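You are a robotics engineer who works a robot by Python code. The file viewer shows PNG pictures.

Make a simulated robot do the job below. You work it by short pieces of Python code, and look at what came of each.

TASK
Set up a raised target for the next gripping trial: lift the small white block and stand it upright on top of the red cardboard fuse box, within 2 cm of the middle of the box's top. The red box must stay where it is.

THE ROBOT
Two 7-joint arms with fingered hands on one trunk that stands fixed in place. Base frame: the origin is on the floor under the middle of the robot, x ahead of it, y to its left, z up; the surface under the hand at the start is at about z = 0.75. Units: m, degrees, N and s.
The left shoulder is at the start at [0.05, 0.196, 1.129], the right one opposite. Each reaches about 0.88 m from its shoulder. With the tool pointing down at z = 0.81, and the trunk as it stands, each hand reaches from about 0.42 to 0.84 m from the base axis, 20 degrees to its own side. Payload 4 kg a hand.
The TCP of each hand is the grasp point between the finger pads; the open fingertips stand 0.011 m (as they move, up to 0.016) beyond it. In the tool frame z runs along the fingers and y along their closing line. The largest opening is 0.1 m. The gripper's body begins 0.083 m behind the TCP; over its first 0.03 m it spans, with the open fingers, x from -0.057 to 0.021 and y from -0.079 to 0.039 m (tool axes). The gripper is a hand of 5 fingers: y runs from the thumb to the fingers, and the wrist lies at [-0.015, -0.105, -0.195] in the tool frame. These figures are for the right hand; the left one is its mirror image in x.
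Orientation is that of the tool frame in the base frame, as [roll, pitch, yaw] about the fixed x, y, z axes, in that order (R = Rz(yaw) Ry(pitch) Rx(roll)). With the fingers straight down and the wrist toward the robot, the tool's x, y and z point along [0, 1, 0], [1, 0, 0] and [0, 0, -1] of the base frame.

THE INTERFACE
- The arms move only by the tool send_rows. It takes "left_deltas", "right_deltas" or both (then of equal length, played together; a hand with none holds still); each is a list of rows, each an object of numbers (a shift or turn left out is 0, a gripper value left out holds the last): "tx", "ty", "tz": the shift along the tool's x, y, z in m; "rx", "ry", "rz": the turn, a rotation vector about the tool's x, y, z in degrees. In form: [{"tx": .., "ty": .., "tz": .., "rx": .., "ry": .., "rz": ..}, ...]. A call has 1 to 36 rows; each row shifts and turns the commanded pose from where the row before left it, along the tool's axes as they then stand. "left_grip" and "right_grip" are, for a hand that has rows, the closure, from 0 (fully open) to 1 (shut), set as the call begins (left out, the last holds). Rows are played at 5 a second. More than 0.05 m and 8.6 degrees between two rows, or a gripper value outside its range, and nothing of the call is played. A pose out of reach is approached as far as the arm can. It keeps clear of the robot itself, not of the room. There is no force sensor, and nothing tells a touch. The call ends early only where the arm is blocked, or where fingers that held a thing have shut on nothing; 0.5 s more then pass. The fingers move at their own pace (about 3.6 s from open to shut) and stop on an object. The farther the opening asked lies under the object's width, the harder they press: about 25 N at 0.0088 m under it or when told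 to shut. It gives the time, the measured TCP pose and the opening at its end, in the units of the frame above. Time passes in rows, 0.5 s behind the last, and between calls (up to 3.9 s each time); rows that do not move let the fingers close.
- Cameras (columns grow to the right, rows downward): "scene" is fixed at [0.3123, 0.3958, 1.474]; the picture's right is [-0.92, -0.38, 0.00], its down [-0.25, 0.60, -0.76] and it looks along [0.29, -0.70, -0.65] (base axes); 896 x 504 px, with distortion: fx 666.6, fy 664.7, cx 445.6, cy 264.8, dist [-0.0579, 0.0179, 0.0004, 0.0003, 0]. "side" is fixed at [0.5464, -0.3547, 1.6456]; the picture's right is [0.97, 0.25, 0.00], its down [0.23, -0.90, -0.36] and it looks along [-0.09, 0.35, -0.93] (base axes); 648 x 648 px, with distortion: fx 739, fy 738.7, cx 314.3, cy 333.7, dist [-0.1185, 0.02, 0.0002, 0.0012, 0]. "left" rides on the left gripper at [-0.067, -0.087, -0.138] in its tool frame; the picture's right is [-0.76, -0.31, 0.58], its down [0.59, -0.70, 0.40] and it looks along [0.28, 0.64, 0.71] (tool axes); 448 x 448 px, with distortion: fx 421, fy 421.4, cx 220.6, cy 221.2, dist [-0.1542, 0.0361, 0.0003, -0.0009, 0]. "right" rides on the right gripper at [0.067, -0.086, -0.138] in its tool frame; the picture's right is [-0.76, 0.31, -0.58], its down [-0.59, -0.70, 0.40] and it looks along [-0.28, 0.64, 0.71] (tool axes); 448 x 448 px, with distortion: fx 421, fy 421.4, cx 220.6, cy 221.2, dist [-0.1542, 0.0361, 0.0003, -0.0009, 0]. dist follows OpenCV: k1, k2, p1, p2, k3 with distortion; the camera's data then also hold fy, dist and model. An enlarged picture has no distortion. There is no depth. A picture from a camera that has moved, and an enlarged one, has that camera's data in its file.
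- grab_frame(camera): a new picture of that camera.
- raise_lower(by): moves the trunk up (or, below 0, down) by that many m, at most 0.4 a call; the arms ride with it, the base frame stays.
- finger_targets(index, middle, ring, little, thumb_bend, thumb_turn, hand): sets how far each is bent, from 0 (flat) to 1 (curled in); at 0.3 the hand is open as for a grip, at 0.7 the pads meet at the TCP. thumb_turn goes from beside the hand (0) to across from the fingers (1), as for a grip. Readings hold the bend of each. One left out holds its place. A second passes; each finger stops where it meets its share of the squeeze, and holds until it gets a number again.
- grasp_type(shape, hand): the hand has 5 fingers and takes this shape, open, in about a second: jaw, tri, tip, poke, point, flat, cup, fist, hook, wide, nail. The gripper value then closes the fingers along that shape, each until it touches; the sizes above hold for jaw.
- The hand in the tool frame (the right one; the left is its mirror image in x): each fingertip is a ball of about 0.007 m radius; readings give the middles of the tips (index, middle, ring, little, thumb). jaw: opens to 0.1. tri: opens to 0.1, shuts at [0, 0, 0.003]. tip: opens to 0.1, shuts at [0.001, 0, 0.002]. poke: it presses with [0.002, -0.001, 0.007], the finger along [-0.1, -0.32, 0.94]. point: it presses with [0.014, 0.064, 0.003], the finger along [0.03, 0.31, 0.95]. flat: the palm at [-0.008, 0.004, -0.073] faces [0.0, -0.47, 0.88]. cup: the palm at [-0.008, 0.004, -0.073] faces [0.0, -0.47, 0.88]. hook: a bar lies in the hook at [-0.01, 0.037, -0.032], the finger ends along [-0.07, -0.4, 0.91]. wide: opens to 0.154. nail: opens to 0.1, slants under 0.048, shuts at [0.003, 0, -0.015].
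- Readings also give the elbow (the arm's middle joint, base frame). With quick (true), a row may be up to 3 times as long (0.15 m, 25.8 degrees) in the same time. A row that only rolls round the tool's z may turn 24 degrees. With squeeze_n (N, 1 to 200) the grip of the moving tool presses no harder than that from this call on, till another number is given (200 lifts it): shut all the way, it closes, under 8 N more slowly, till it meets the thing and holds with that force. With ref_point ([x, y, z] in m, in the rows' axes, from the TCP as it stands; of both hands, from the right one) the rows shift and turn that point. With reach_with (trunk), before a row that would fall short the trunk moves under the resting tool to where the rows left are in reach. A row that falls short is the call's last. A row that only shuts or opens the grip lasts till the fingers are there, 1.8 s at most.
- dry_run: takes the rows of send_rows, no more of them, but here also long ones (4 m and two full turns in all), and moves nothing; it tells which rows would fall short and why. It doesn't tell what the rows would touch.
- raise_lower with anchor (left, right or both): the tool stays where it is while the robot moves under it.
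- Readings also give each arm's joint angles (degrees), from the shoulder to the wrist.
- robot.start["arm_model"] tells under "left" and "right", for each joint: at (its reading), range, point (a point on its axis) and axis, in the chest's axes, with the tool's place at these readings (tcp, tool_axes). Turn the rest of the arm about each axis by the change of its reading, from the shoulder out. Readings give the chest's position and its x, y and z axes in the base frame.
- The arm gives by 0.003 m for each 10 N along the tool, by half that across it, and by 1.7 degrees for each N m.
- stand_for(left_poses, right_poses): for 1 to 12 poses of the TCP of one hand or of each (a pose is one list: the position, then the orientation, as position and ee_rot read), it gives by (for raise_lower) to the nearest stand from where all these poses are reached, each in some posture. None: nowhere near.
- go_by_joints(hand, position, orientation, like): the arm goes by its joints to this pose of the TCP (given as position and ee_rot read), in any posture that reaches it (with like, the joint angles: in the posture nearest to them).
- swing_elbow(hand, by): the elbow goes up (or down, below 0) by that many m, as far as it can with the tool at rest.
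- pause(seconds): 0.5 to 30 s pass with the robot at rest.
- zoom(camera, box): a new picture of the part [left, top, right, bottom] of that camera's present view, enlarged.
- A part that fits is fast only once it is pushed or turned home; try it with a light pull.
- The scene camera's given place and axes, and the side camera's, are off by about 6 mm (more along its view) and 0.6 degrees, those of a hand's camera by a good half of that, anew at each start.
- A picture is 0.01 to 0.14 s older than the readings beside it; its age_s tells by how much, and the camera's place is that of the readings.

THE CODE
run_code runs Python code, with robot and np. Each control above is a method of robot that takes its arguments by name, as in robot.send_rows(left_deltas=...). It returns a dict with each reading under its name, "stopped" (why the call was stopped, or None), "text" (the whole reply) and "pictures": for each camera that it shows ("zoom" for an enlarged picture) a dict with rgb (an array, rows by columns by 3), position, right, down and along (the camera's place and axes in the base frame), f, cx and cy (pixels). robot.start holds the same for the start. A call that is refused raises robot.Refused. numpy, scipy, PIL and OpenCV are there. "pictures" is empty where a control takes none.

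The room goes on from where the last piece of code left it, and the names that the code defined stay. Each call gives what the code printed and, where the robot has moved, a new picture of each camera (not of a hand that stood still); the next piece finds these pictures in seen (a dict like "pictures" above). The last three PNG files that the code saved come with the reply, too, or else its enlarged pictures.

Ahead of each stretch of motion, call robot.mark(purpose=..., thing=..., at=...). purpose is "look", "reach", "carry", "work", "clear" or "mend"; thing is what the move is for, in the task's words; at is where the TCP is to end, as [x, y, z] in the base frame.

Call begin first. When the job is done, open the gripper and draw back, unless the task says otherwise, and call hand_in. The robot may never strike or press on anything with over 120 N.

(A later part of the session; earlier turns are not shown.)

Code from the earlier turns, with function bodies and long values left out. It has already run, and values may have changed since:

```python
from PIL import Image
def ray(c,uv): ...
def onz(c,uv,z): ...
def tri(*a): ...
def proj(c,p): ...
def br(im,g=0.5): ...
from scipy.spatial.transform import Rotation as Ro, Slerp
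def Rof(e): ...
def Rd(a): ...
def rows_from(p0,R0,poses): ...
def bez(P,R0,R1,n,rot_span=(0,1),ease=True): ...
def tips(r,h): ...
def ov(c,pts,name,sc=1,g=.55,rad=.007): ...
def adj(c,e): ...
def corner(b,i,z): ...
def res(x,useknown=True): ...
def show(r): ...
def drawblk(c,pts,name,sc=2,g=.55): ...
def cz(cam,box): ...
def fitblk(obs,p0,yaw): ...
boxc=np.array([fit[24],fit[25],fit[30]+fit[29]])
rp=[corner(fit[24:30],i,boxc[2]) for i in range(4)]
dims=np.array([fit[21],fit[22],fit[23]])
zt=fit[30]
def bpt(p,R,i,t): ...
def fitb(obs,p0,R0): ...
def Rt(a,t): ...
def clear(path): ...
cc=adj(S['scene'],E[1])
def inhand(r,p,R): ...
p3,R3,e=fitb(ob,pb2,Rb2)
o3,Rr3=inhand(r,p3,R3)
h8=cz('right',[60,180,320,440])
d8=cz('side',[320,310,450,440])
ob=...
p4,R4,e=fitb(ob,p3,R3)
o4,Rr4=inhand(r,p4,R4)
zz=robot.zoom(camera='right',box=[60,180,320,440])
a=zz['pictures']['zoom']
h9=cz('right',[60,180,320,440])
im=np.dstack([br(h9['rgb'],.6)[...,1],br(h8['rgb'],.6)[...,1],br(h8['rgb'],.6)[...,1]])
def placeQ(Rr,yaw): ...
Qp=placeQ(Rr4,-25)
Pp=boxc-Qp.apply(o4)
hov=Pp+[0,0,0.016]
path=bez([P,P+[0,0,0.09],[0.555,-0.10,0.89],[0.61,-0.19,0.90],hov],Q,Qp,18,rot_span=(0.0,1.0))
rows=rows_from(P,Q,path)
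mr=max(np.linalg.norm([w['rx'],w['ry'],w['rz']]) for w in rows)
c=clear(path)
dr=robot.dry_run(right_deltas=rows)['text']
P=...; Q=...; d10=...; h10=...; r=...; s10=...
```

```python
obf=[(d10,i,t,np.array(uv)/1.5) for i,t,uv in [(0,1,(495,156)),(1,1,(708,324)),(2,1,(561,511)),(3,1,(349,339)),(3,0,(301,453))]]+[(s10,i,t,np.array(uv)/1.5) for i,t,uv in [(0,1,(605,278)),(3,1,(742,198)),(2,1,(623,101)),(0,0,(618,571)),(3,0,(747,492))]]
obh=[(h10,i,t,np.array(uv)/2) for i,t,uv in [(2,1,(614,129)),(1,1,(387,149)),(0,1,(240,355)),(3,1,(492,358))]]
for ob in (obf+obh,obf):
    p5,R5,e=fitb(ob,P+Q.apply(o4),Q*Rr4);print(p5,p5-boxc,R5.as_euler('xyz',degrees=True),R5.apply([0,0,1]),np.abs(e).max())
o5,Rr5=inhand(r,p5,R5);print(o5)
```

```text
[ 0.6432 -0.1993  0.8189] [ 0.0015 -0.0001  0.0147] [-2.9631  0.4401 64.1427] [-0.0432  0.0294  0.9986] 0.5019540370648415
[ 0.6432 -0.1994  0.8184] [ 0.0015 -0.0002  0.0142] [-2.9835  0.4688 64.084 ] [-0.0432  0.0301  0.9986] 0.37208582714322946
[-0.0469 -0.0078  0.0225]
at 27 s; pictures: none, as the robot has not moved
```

```python
zb=R5.apply([0,0,1]);ax=np.cross(zb,[0,0,1]);dR=Ro.from_rotvec(ax/np.linalg.norm(ax)*np.arccos(zb[2]))
Qp=dR*Q;Pp=boxc-Qp.apply(o5)+[0,0,-0.0004]
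robot.mark(purpose='carry',thing='small white block',at=[float(v) for v in Pp])
r=robot.send_rows(right_deltas=rows_from(P,Q,bez([P,Pp+[0,0,.007],Pp],Q,Qp,5,rot_span=(0,.75))));show(r)
P=np.array(r['right_position']);Q=Rof(r['right_ee_rot'])
bp=[bpt(boxc,dR*R5,i,t) for t in (0,1) for i in range(4)]
d11=cz('side',[370,435,500,565]);drawblk(d11,bp+rp,'d11',1.5,g=.9)
s11=cz('scene',[345,240,455,350]);drawblk(s11,bp+rp,'s11',1.5,g=.8)
```

```text
{'stopped': None, 'clock': 28.0, 'right_position': [0.6424, -0.1978, 0.8564], 'right_ee_rot': [165.3, -62.0, 77.6], 'right_finger_gap': 0.0277, 'right_shape': 'jaw', 'right_bend': [0.57, 0.59, 0.6, 0.61, 0.57, 1.0], 'right_fingertips': [[0.0061, 0.0246, 0.0041], [-0.0113, 0.0215, 0.0045], [-0.0261, 0.0204, 0.0], [-0.0427, 0.0208, -0.0111], [-0.0004, -0.0241, 0.0033]], 'right_joint angles': [23.4, 38.6, -18.7, 98.6, 46.5, -28.9, 63.2], 'right_elbow': [0.163, -0.4035, 0.8771], "right joints allow a turn about the tool's z of": [160.0, -10.0]}
at 28 s; pictures: scene, right, side, d11.png, s11.png
```

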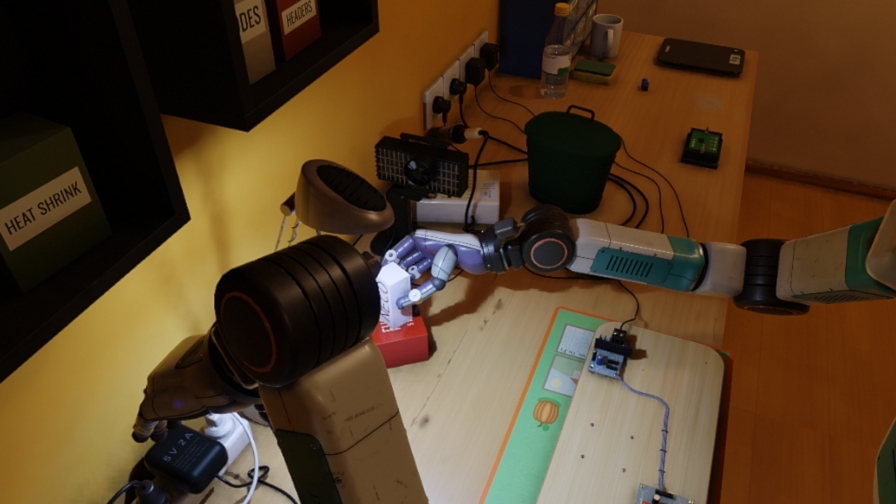

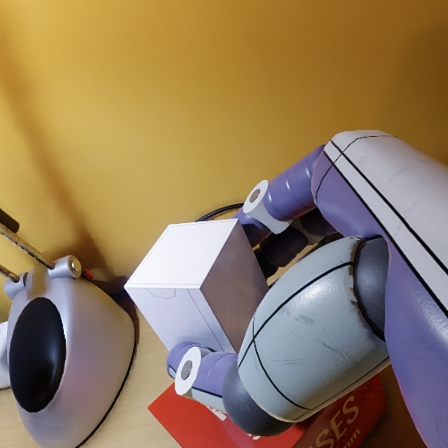

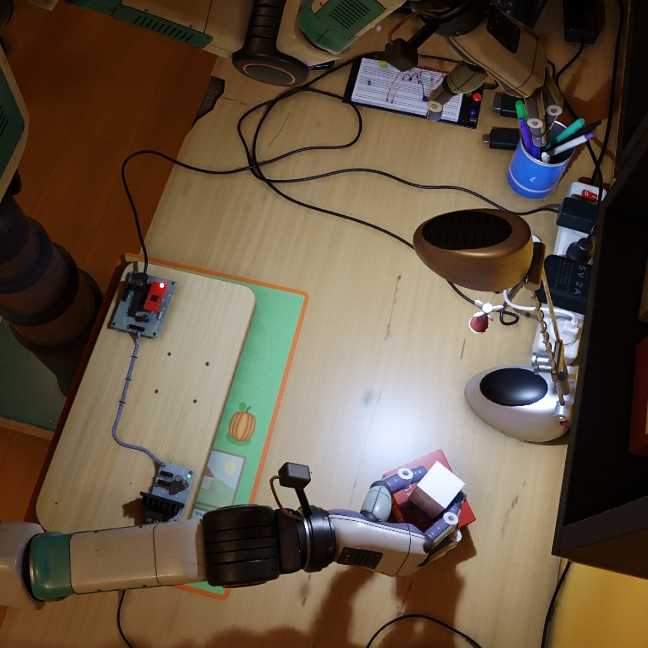

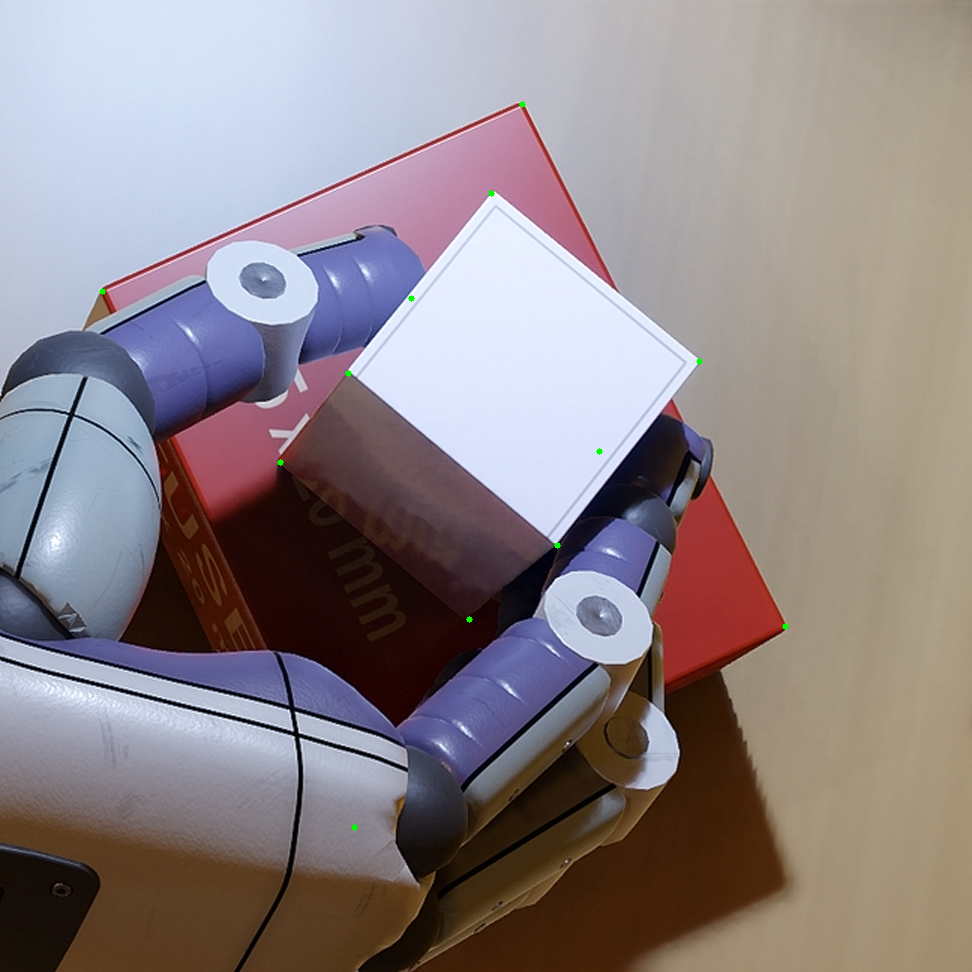

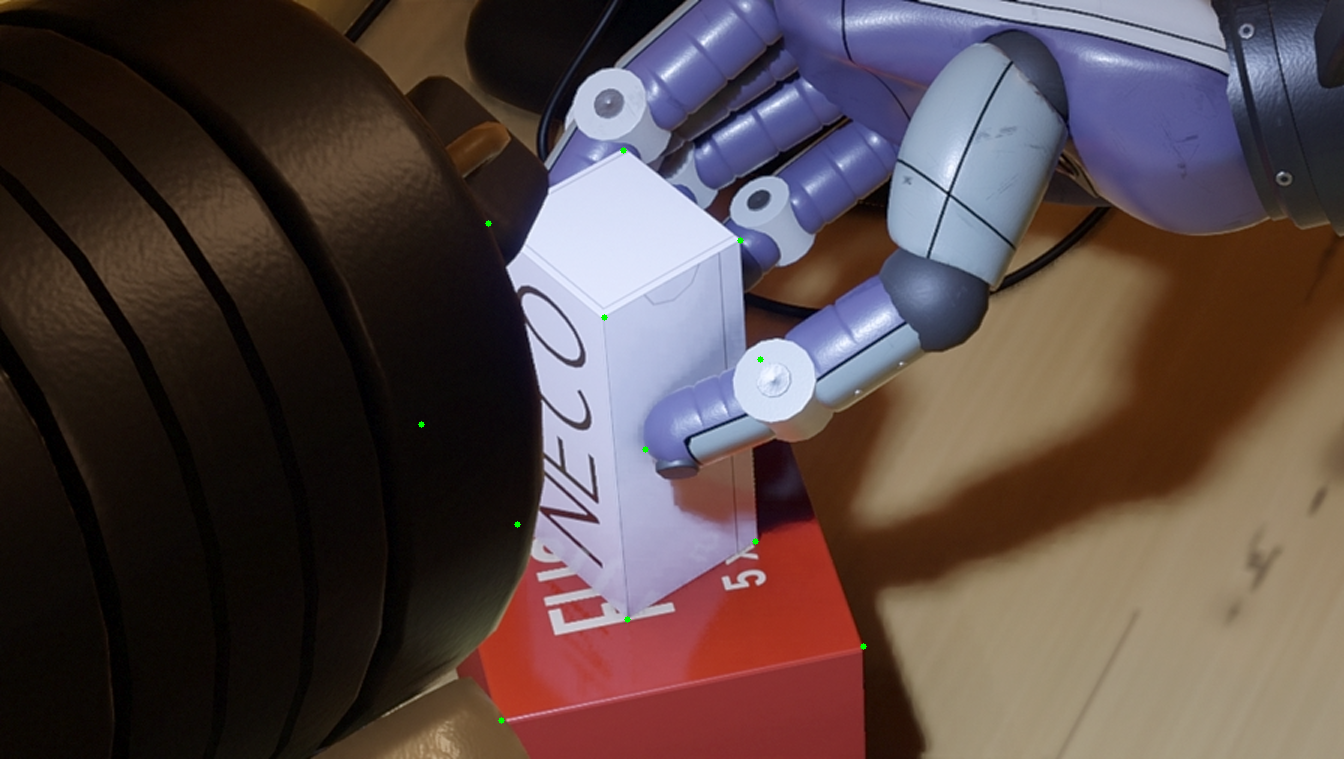

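```python
back=P+Q.apply([0,0,-0.12])+[-0.035,0.015,0.015]
robot.mark(purpose='clear',thing='small white block',at=[float(v) for v in back])
r=robot.send_rows(right_deltas=[{}],right_grip=0.25);show(r)
P=np.array(r['right_position']);Q=Rof(r['right_ee_rot'])
s12=cz('scene',[345,240,455,350]);drawblk(s12,bp+rp,'s12',1.5,g=.8)
path=bez([P,P+Q.apply([0,0,-0.06]),back],Q,Q,8);print(clear(path),back,'wrist',back+Q.apply([-.015,-.105,-.195]))
print('basket base',onz(cc,(575,213),zt),onz(cc,(530,190),zt),onz(cc,(602,202),zt),'lid',[onz(cc,(590,158),z) for z in (.85,.88,.9)])
```

```text
{'stopped': None, 'clock': 30.0, 'right_position': [0.6432, -0.1988, 0.857], 'right_ee_rot': [165.6, -61.9, 77.4], 'right_finger_gap': 0.0763, 'right_shape': 'jaw', 'right_bend': [0.39, 0.4, 0.4, 0.4, 0.39, 0.99], 'right_fingertips': [[0.0062, 0.0452, 0.0029], [-0.0109, 0.0448, 0.0037], [-0.0275, 0.0449, 0.0004], [-0.042, 0.0444, -0.0156], [0.0, -0.0453, 0.0023]], 'right_joint angles': [23.4, 38.6, -18.7, 98.6, 46.5, -29.0, 63.2], 'right_elbow': [0.1611, -0.4042, 0.8765], "right joints allow a turn about the tool's z of": [160.0, -10.0]}
{'lamp': np.float64(0.186), 'orn': np.float64(0.166), 'base': np.float64(0.147), 'box': np.float64(0.034), 'fan': np.float64(0.013), 'left': np.float64(0.33), 'table': np.float64(0.081)} [ 0.5557 -0.2764  0.9259] wrist [ 0.3762 -0.3906  0.9893]
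basket base [ 0.479  -0.6231  0.7493] [ 0.5788 -0.6645  0.7493] [ 0.4401 -0.6778  0.7493] lid [array([ 0.4724, -0.6578,  0.85  ]), array([ 0.4648, -0.6072,  0.88  ]), array([ 0.4598, -0.5736,  0.9   ])]
at 30 s; pictures: scene, right, side, s12.png
```

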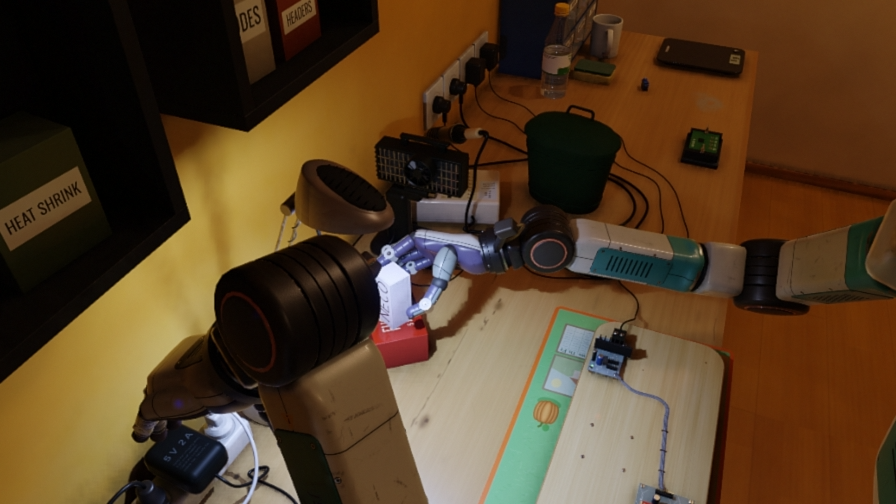

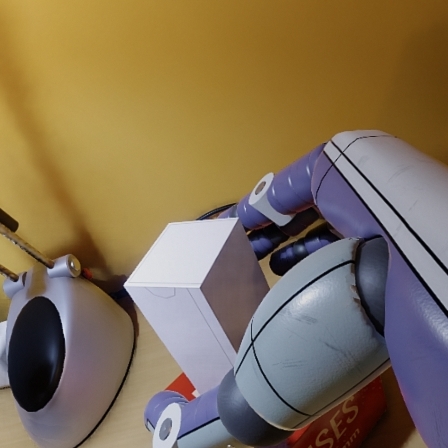

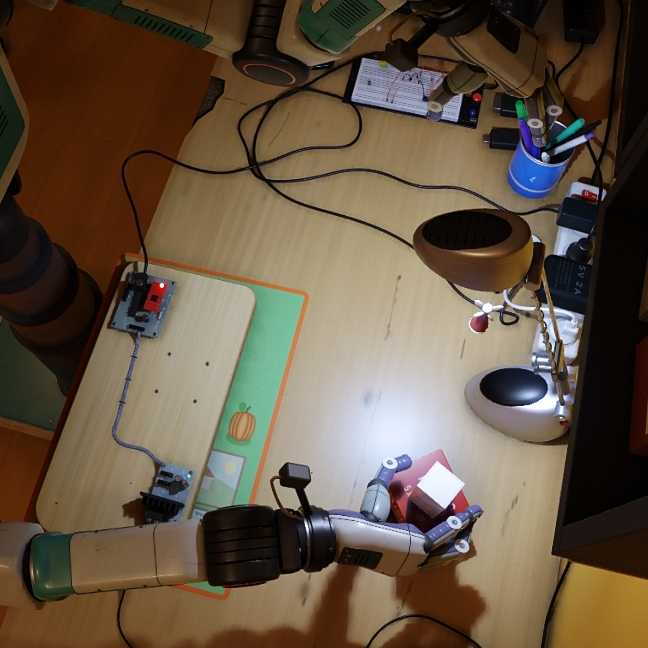

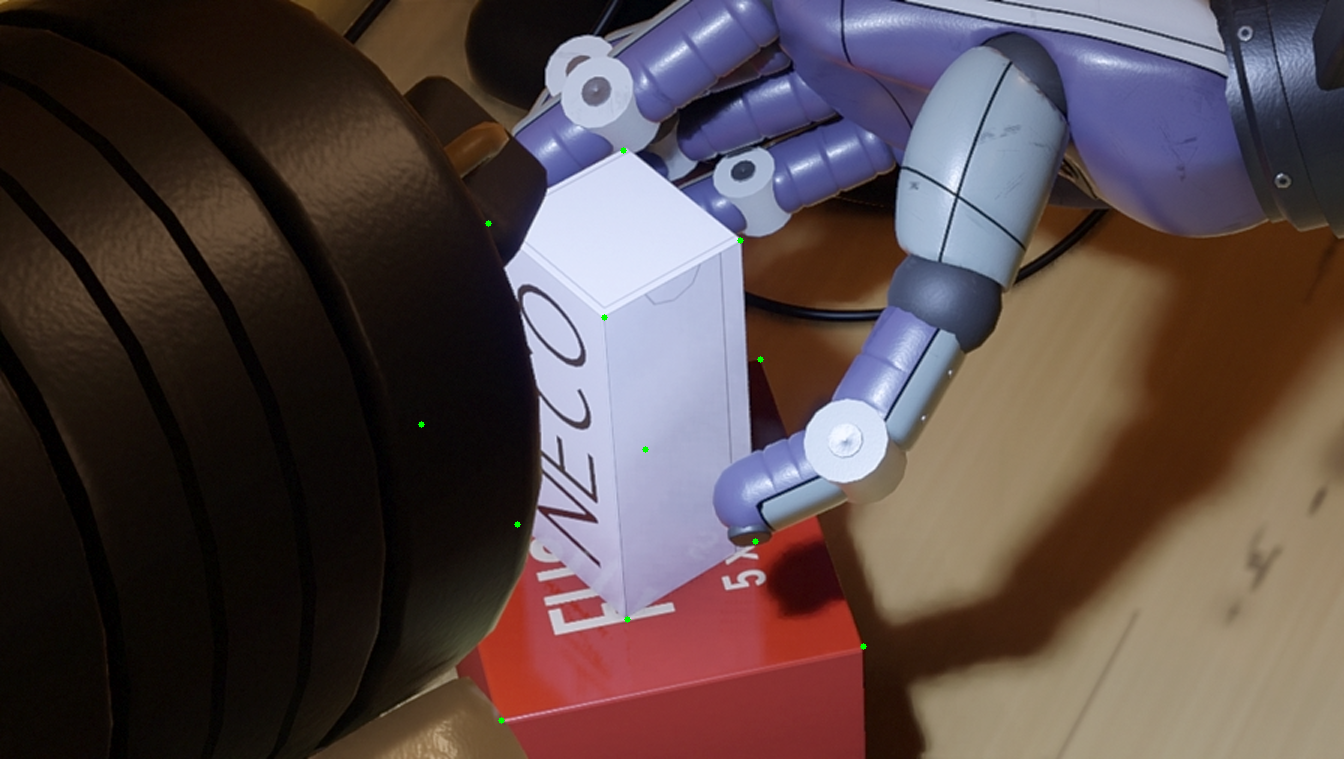

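```python
back=np.array([0.52,-0.235,0.975])
path=bez([P,P+[-0.022,-0.04,0.045],[0.585,-0.245,0.955],back],Q,Q,9)
Rf=dR*R5
def dblk(p):
    q=Rf.inv().apply(p-boxc)-[0,0,dims[2]/2];return np.linalg.norm(np.maximum(np.abs(q)-dims/2,0))
fine=bez([P,P+[-0.022,-0.04,0.045],[0.585,-0.245,0.955],back],Q,Q,60)
db=min(dblk(q+R.apply(t))-.008 for q,R in fine for t in r['right_fingertips'])
c=clear(fine);rows=rows_from(P,Q,path);dr=robot.dry_run(right_deltas=rows)['text'];print(c,db,dr)
if db>0.01 and min(c.values())>0.025 and dr.startswith('every'):
    robot.mark(purpose='clear',thing='small white block',at=[float(v) for v in back])
    r=robot.send_rows(right_deltas=rows,right_grip=0.0);show(r)
    d13=cz('side',[370,435,500,565]);drawblk(d13,bp+rp,'d13',1.5,g=.9)
    s13=cz('scene',[340,250,460,375]);drawblk(s13,bp+rp,'s13',1.5,g=.8)
```

```text
{'lamp': np.float64(0.182), 'orn': np.float64(0.163), 'base': np.float64(0.139), 'box': np.float64(0.03), 'fan': np.float64(0.022), 'left': np.float64(0.319), 'table': np.float64(0.077)} 0.015473777787668137 every row is in reach
right fingertips at the last pose, as now bent (base frame): [[0.562, -0.249, 0.983], [0.56, -0.256, 0.967], [0.557, -0.267, 0.954], [0.548, -0.286, 0.948], [0.48, -0.214, 0.968]]
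at 30 s; pictures: scene, side
```

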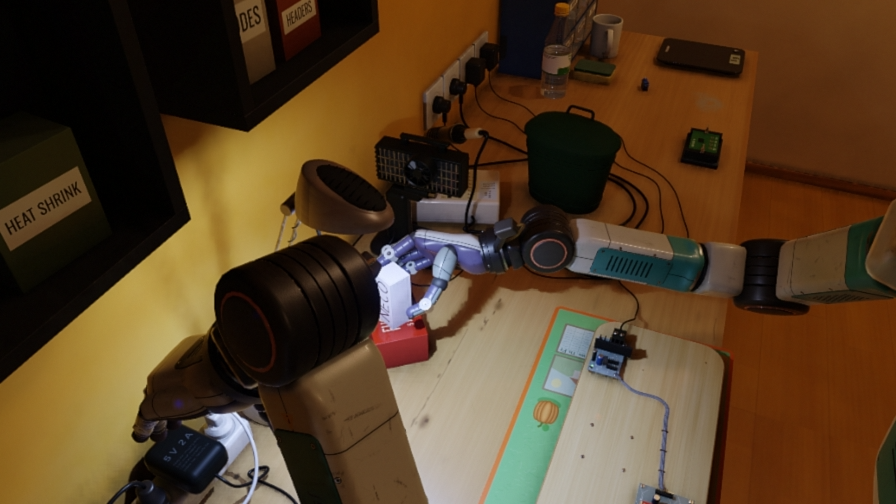

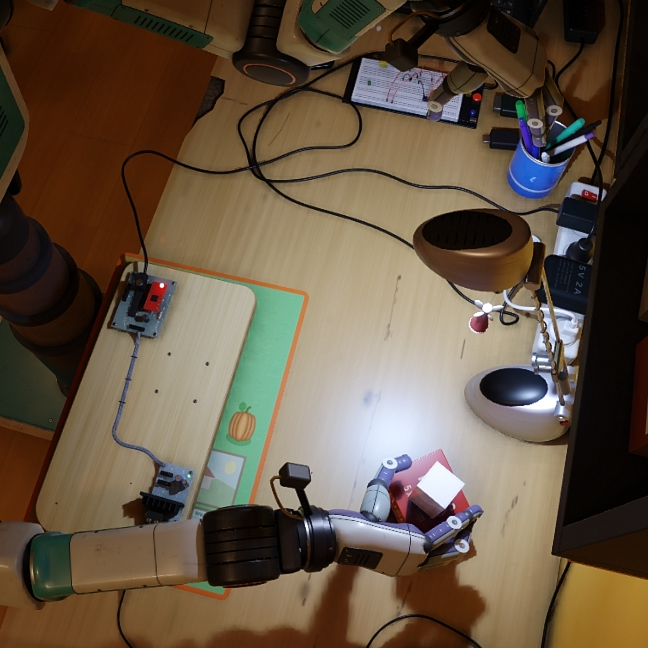

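```python
back=np.array([0.52,-0.228,0.98])
CP=[P,P+[-0.018,-0.03,0.052],[0.59,-0.228,0.965],back]
path=bez(CP,Q,Q,9);fine=bez(CP,Q,Q,60)
db=min(dblk(q+R.apply(t))-.008 for q,R in fine for t in r['right_fingertips'])
c=clear(fine);rows=rows_from(P,Q,path);dr=robot.dry_run(right_deltas=rows)['text'];print(c,db,dr)
if db>0.01 and min(c.values())>0.025 and dr.startswith('every'):
    robot.mark(purpose='clear',thing='small white block',at=[float(v) for v in back])
    r=robot.send_rows(right_deltas=rows,right_grip=0.0);show(r)
    d13=cz('side',[370,435,500,565]);drawblk(d13,bp+rp,'d13',1.5,g=.9)
    s13=cz('scene',[340,250,460,375]);drawblk(s13,bp+rp,'s13',1.5,g=.8)
```

```text
{'lamp': np.float64(0.178), 'orn': np.float64(0.153), 'base': np.float64(0.139), 'box': np.float64(0.03), 'fan': np.float64(0.028), 'left': np.float64(0.311), 'table': np.float64(0.077)} 0.014025331820107963 every row is in reach
right fingertips at the last pose, as now bent (base frame): [[0.562, -0.242, 0.988], [0.56, -0.249, 0.973], [0.557, -0.26, 0.959], [0.548, -0.279, 0.953], [0.48, -0.207, 0.973]]
{'stopped': None, 'clock': 32.3, 'right_position': [0.5197, -0.229, 0.9785], 'right_ee_rot': [165.5, -62.0, 77.4], 'right_finger_gap': 0.0986, 'right_shape': 'jaw', 'right_bend': [0.3, 0.3, 0.31, 0.31, 0.27, 0.98], 'right_fingertips': [[0.0056, 0.0544, -0.0005], [-0.0116, 0.0569, 0.0042], [-0.0278, 0.057, -0.0004], [-0.043, 0.0528, -0.0196], [0.0003, -0.0583, 0.0031]], 'right_joint angles': [4.1, 53.6, 4.5, 129.9, 48.3, -42.0, 80.1], 'right_elbow': [0.0739, -0.4749, 0.9284], "right joints allow a turn about the tool's z of": [110.0, -350.0]}
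at 32 s; pictures: scene, right, side, d13.png, s13.png
```

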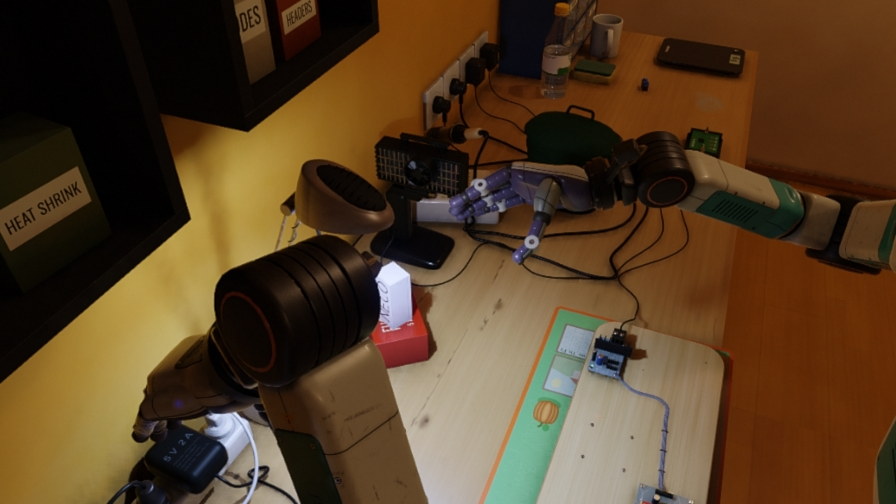

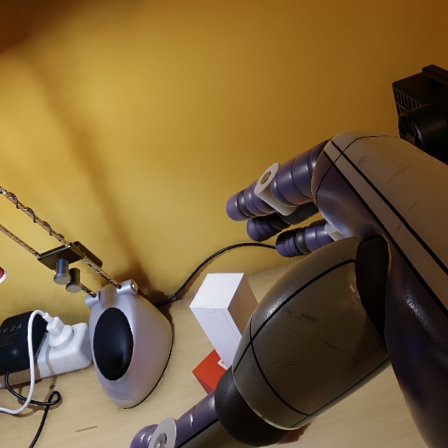

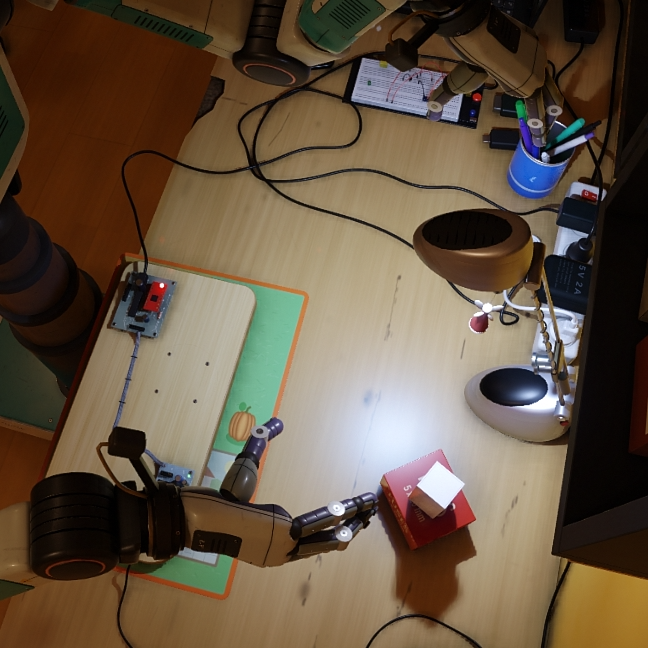

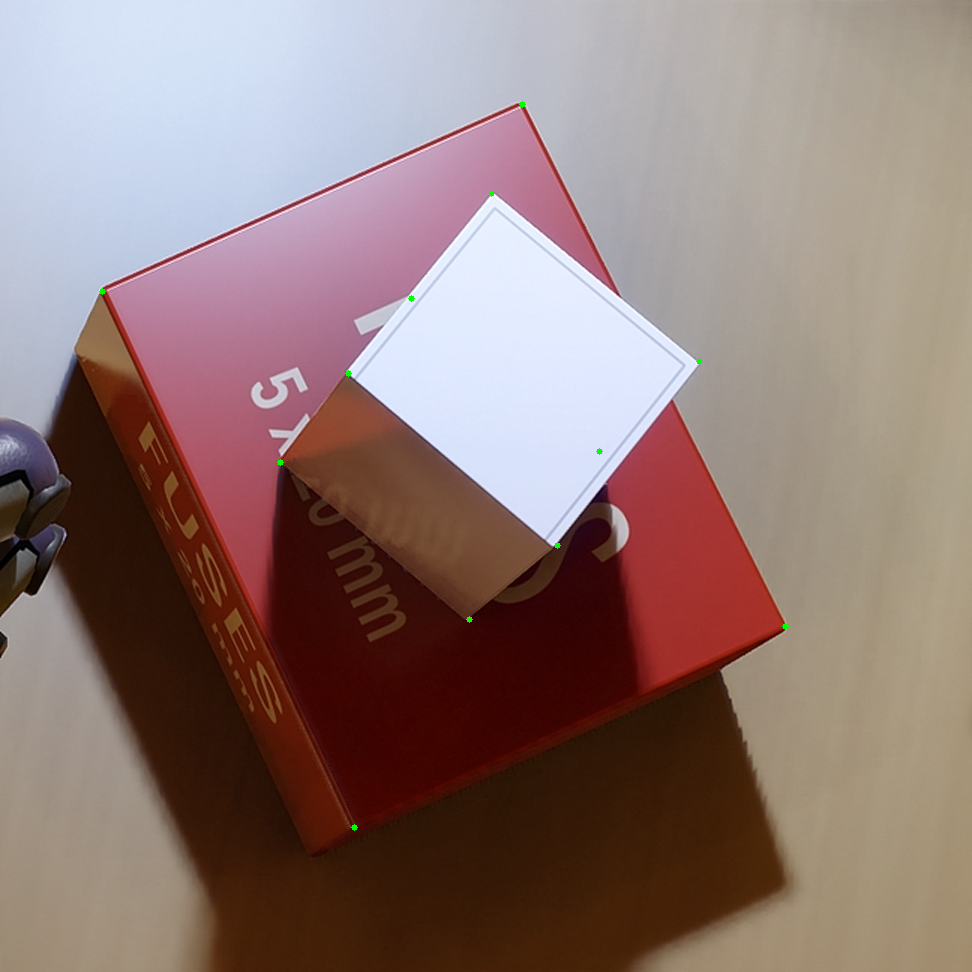

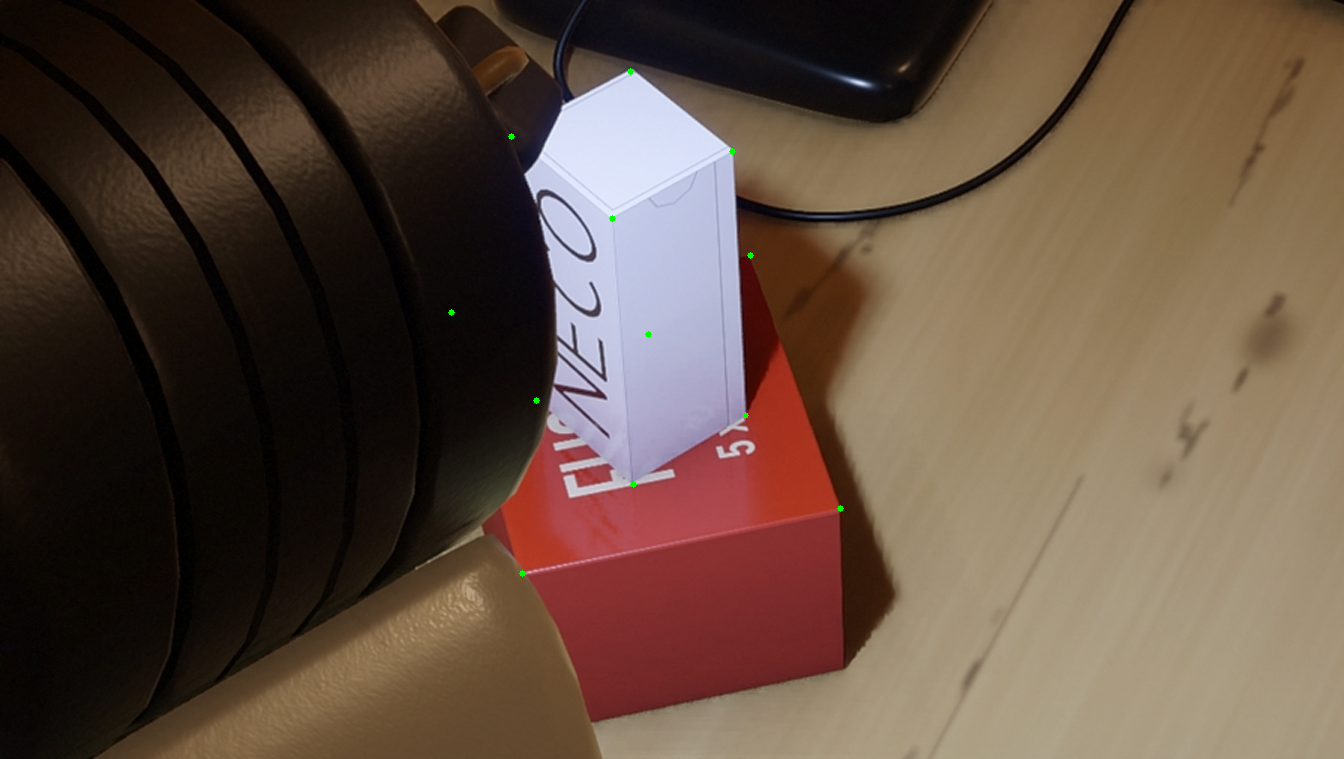

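Request:
hand_in()

```text
Handed in.
```

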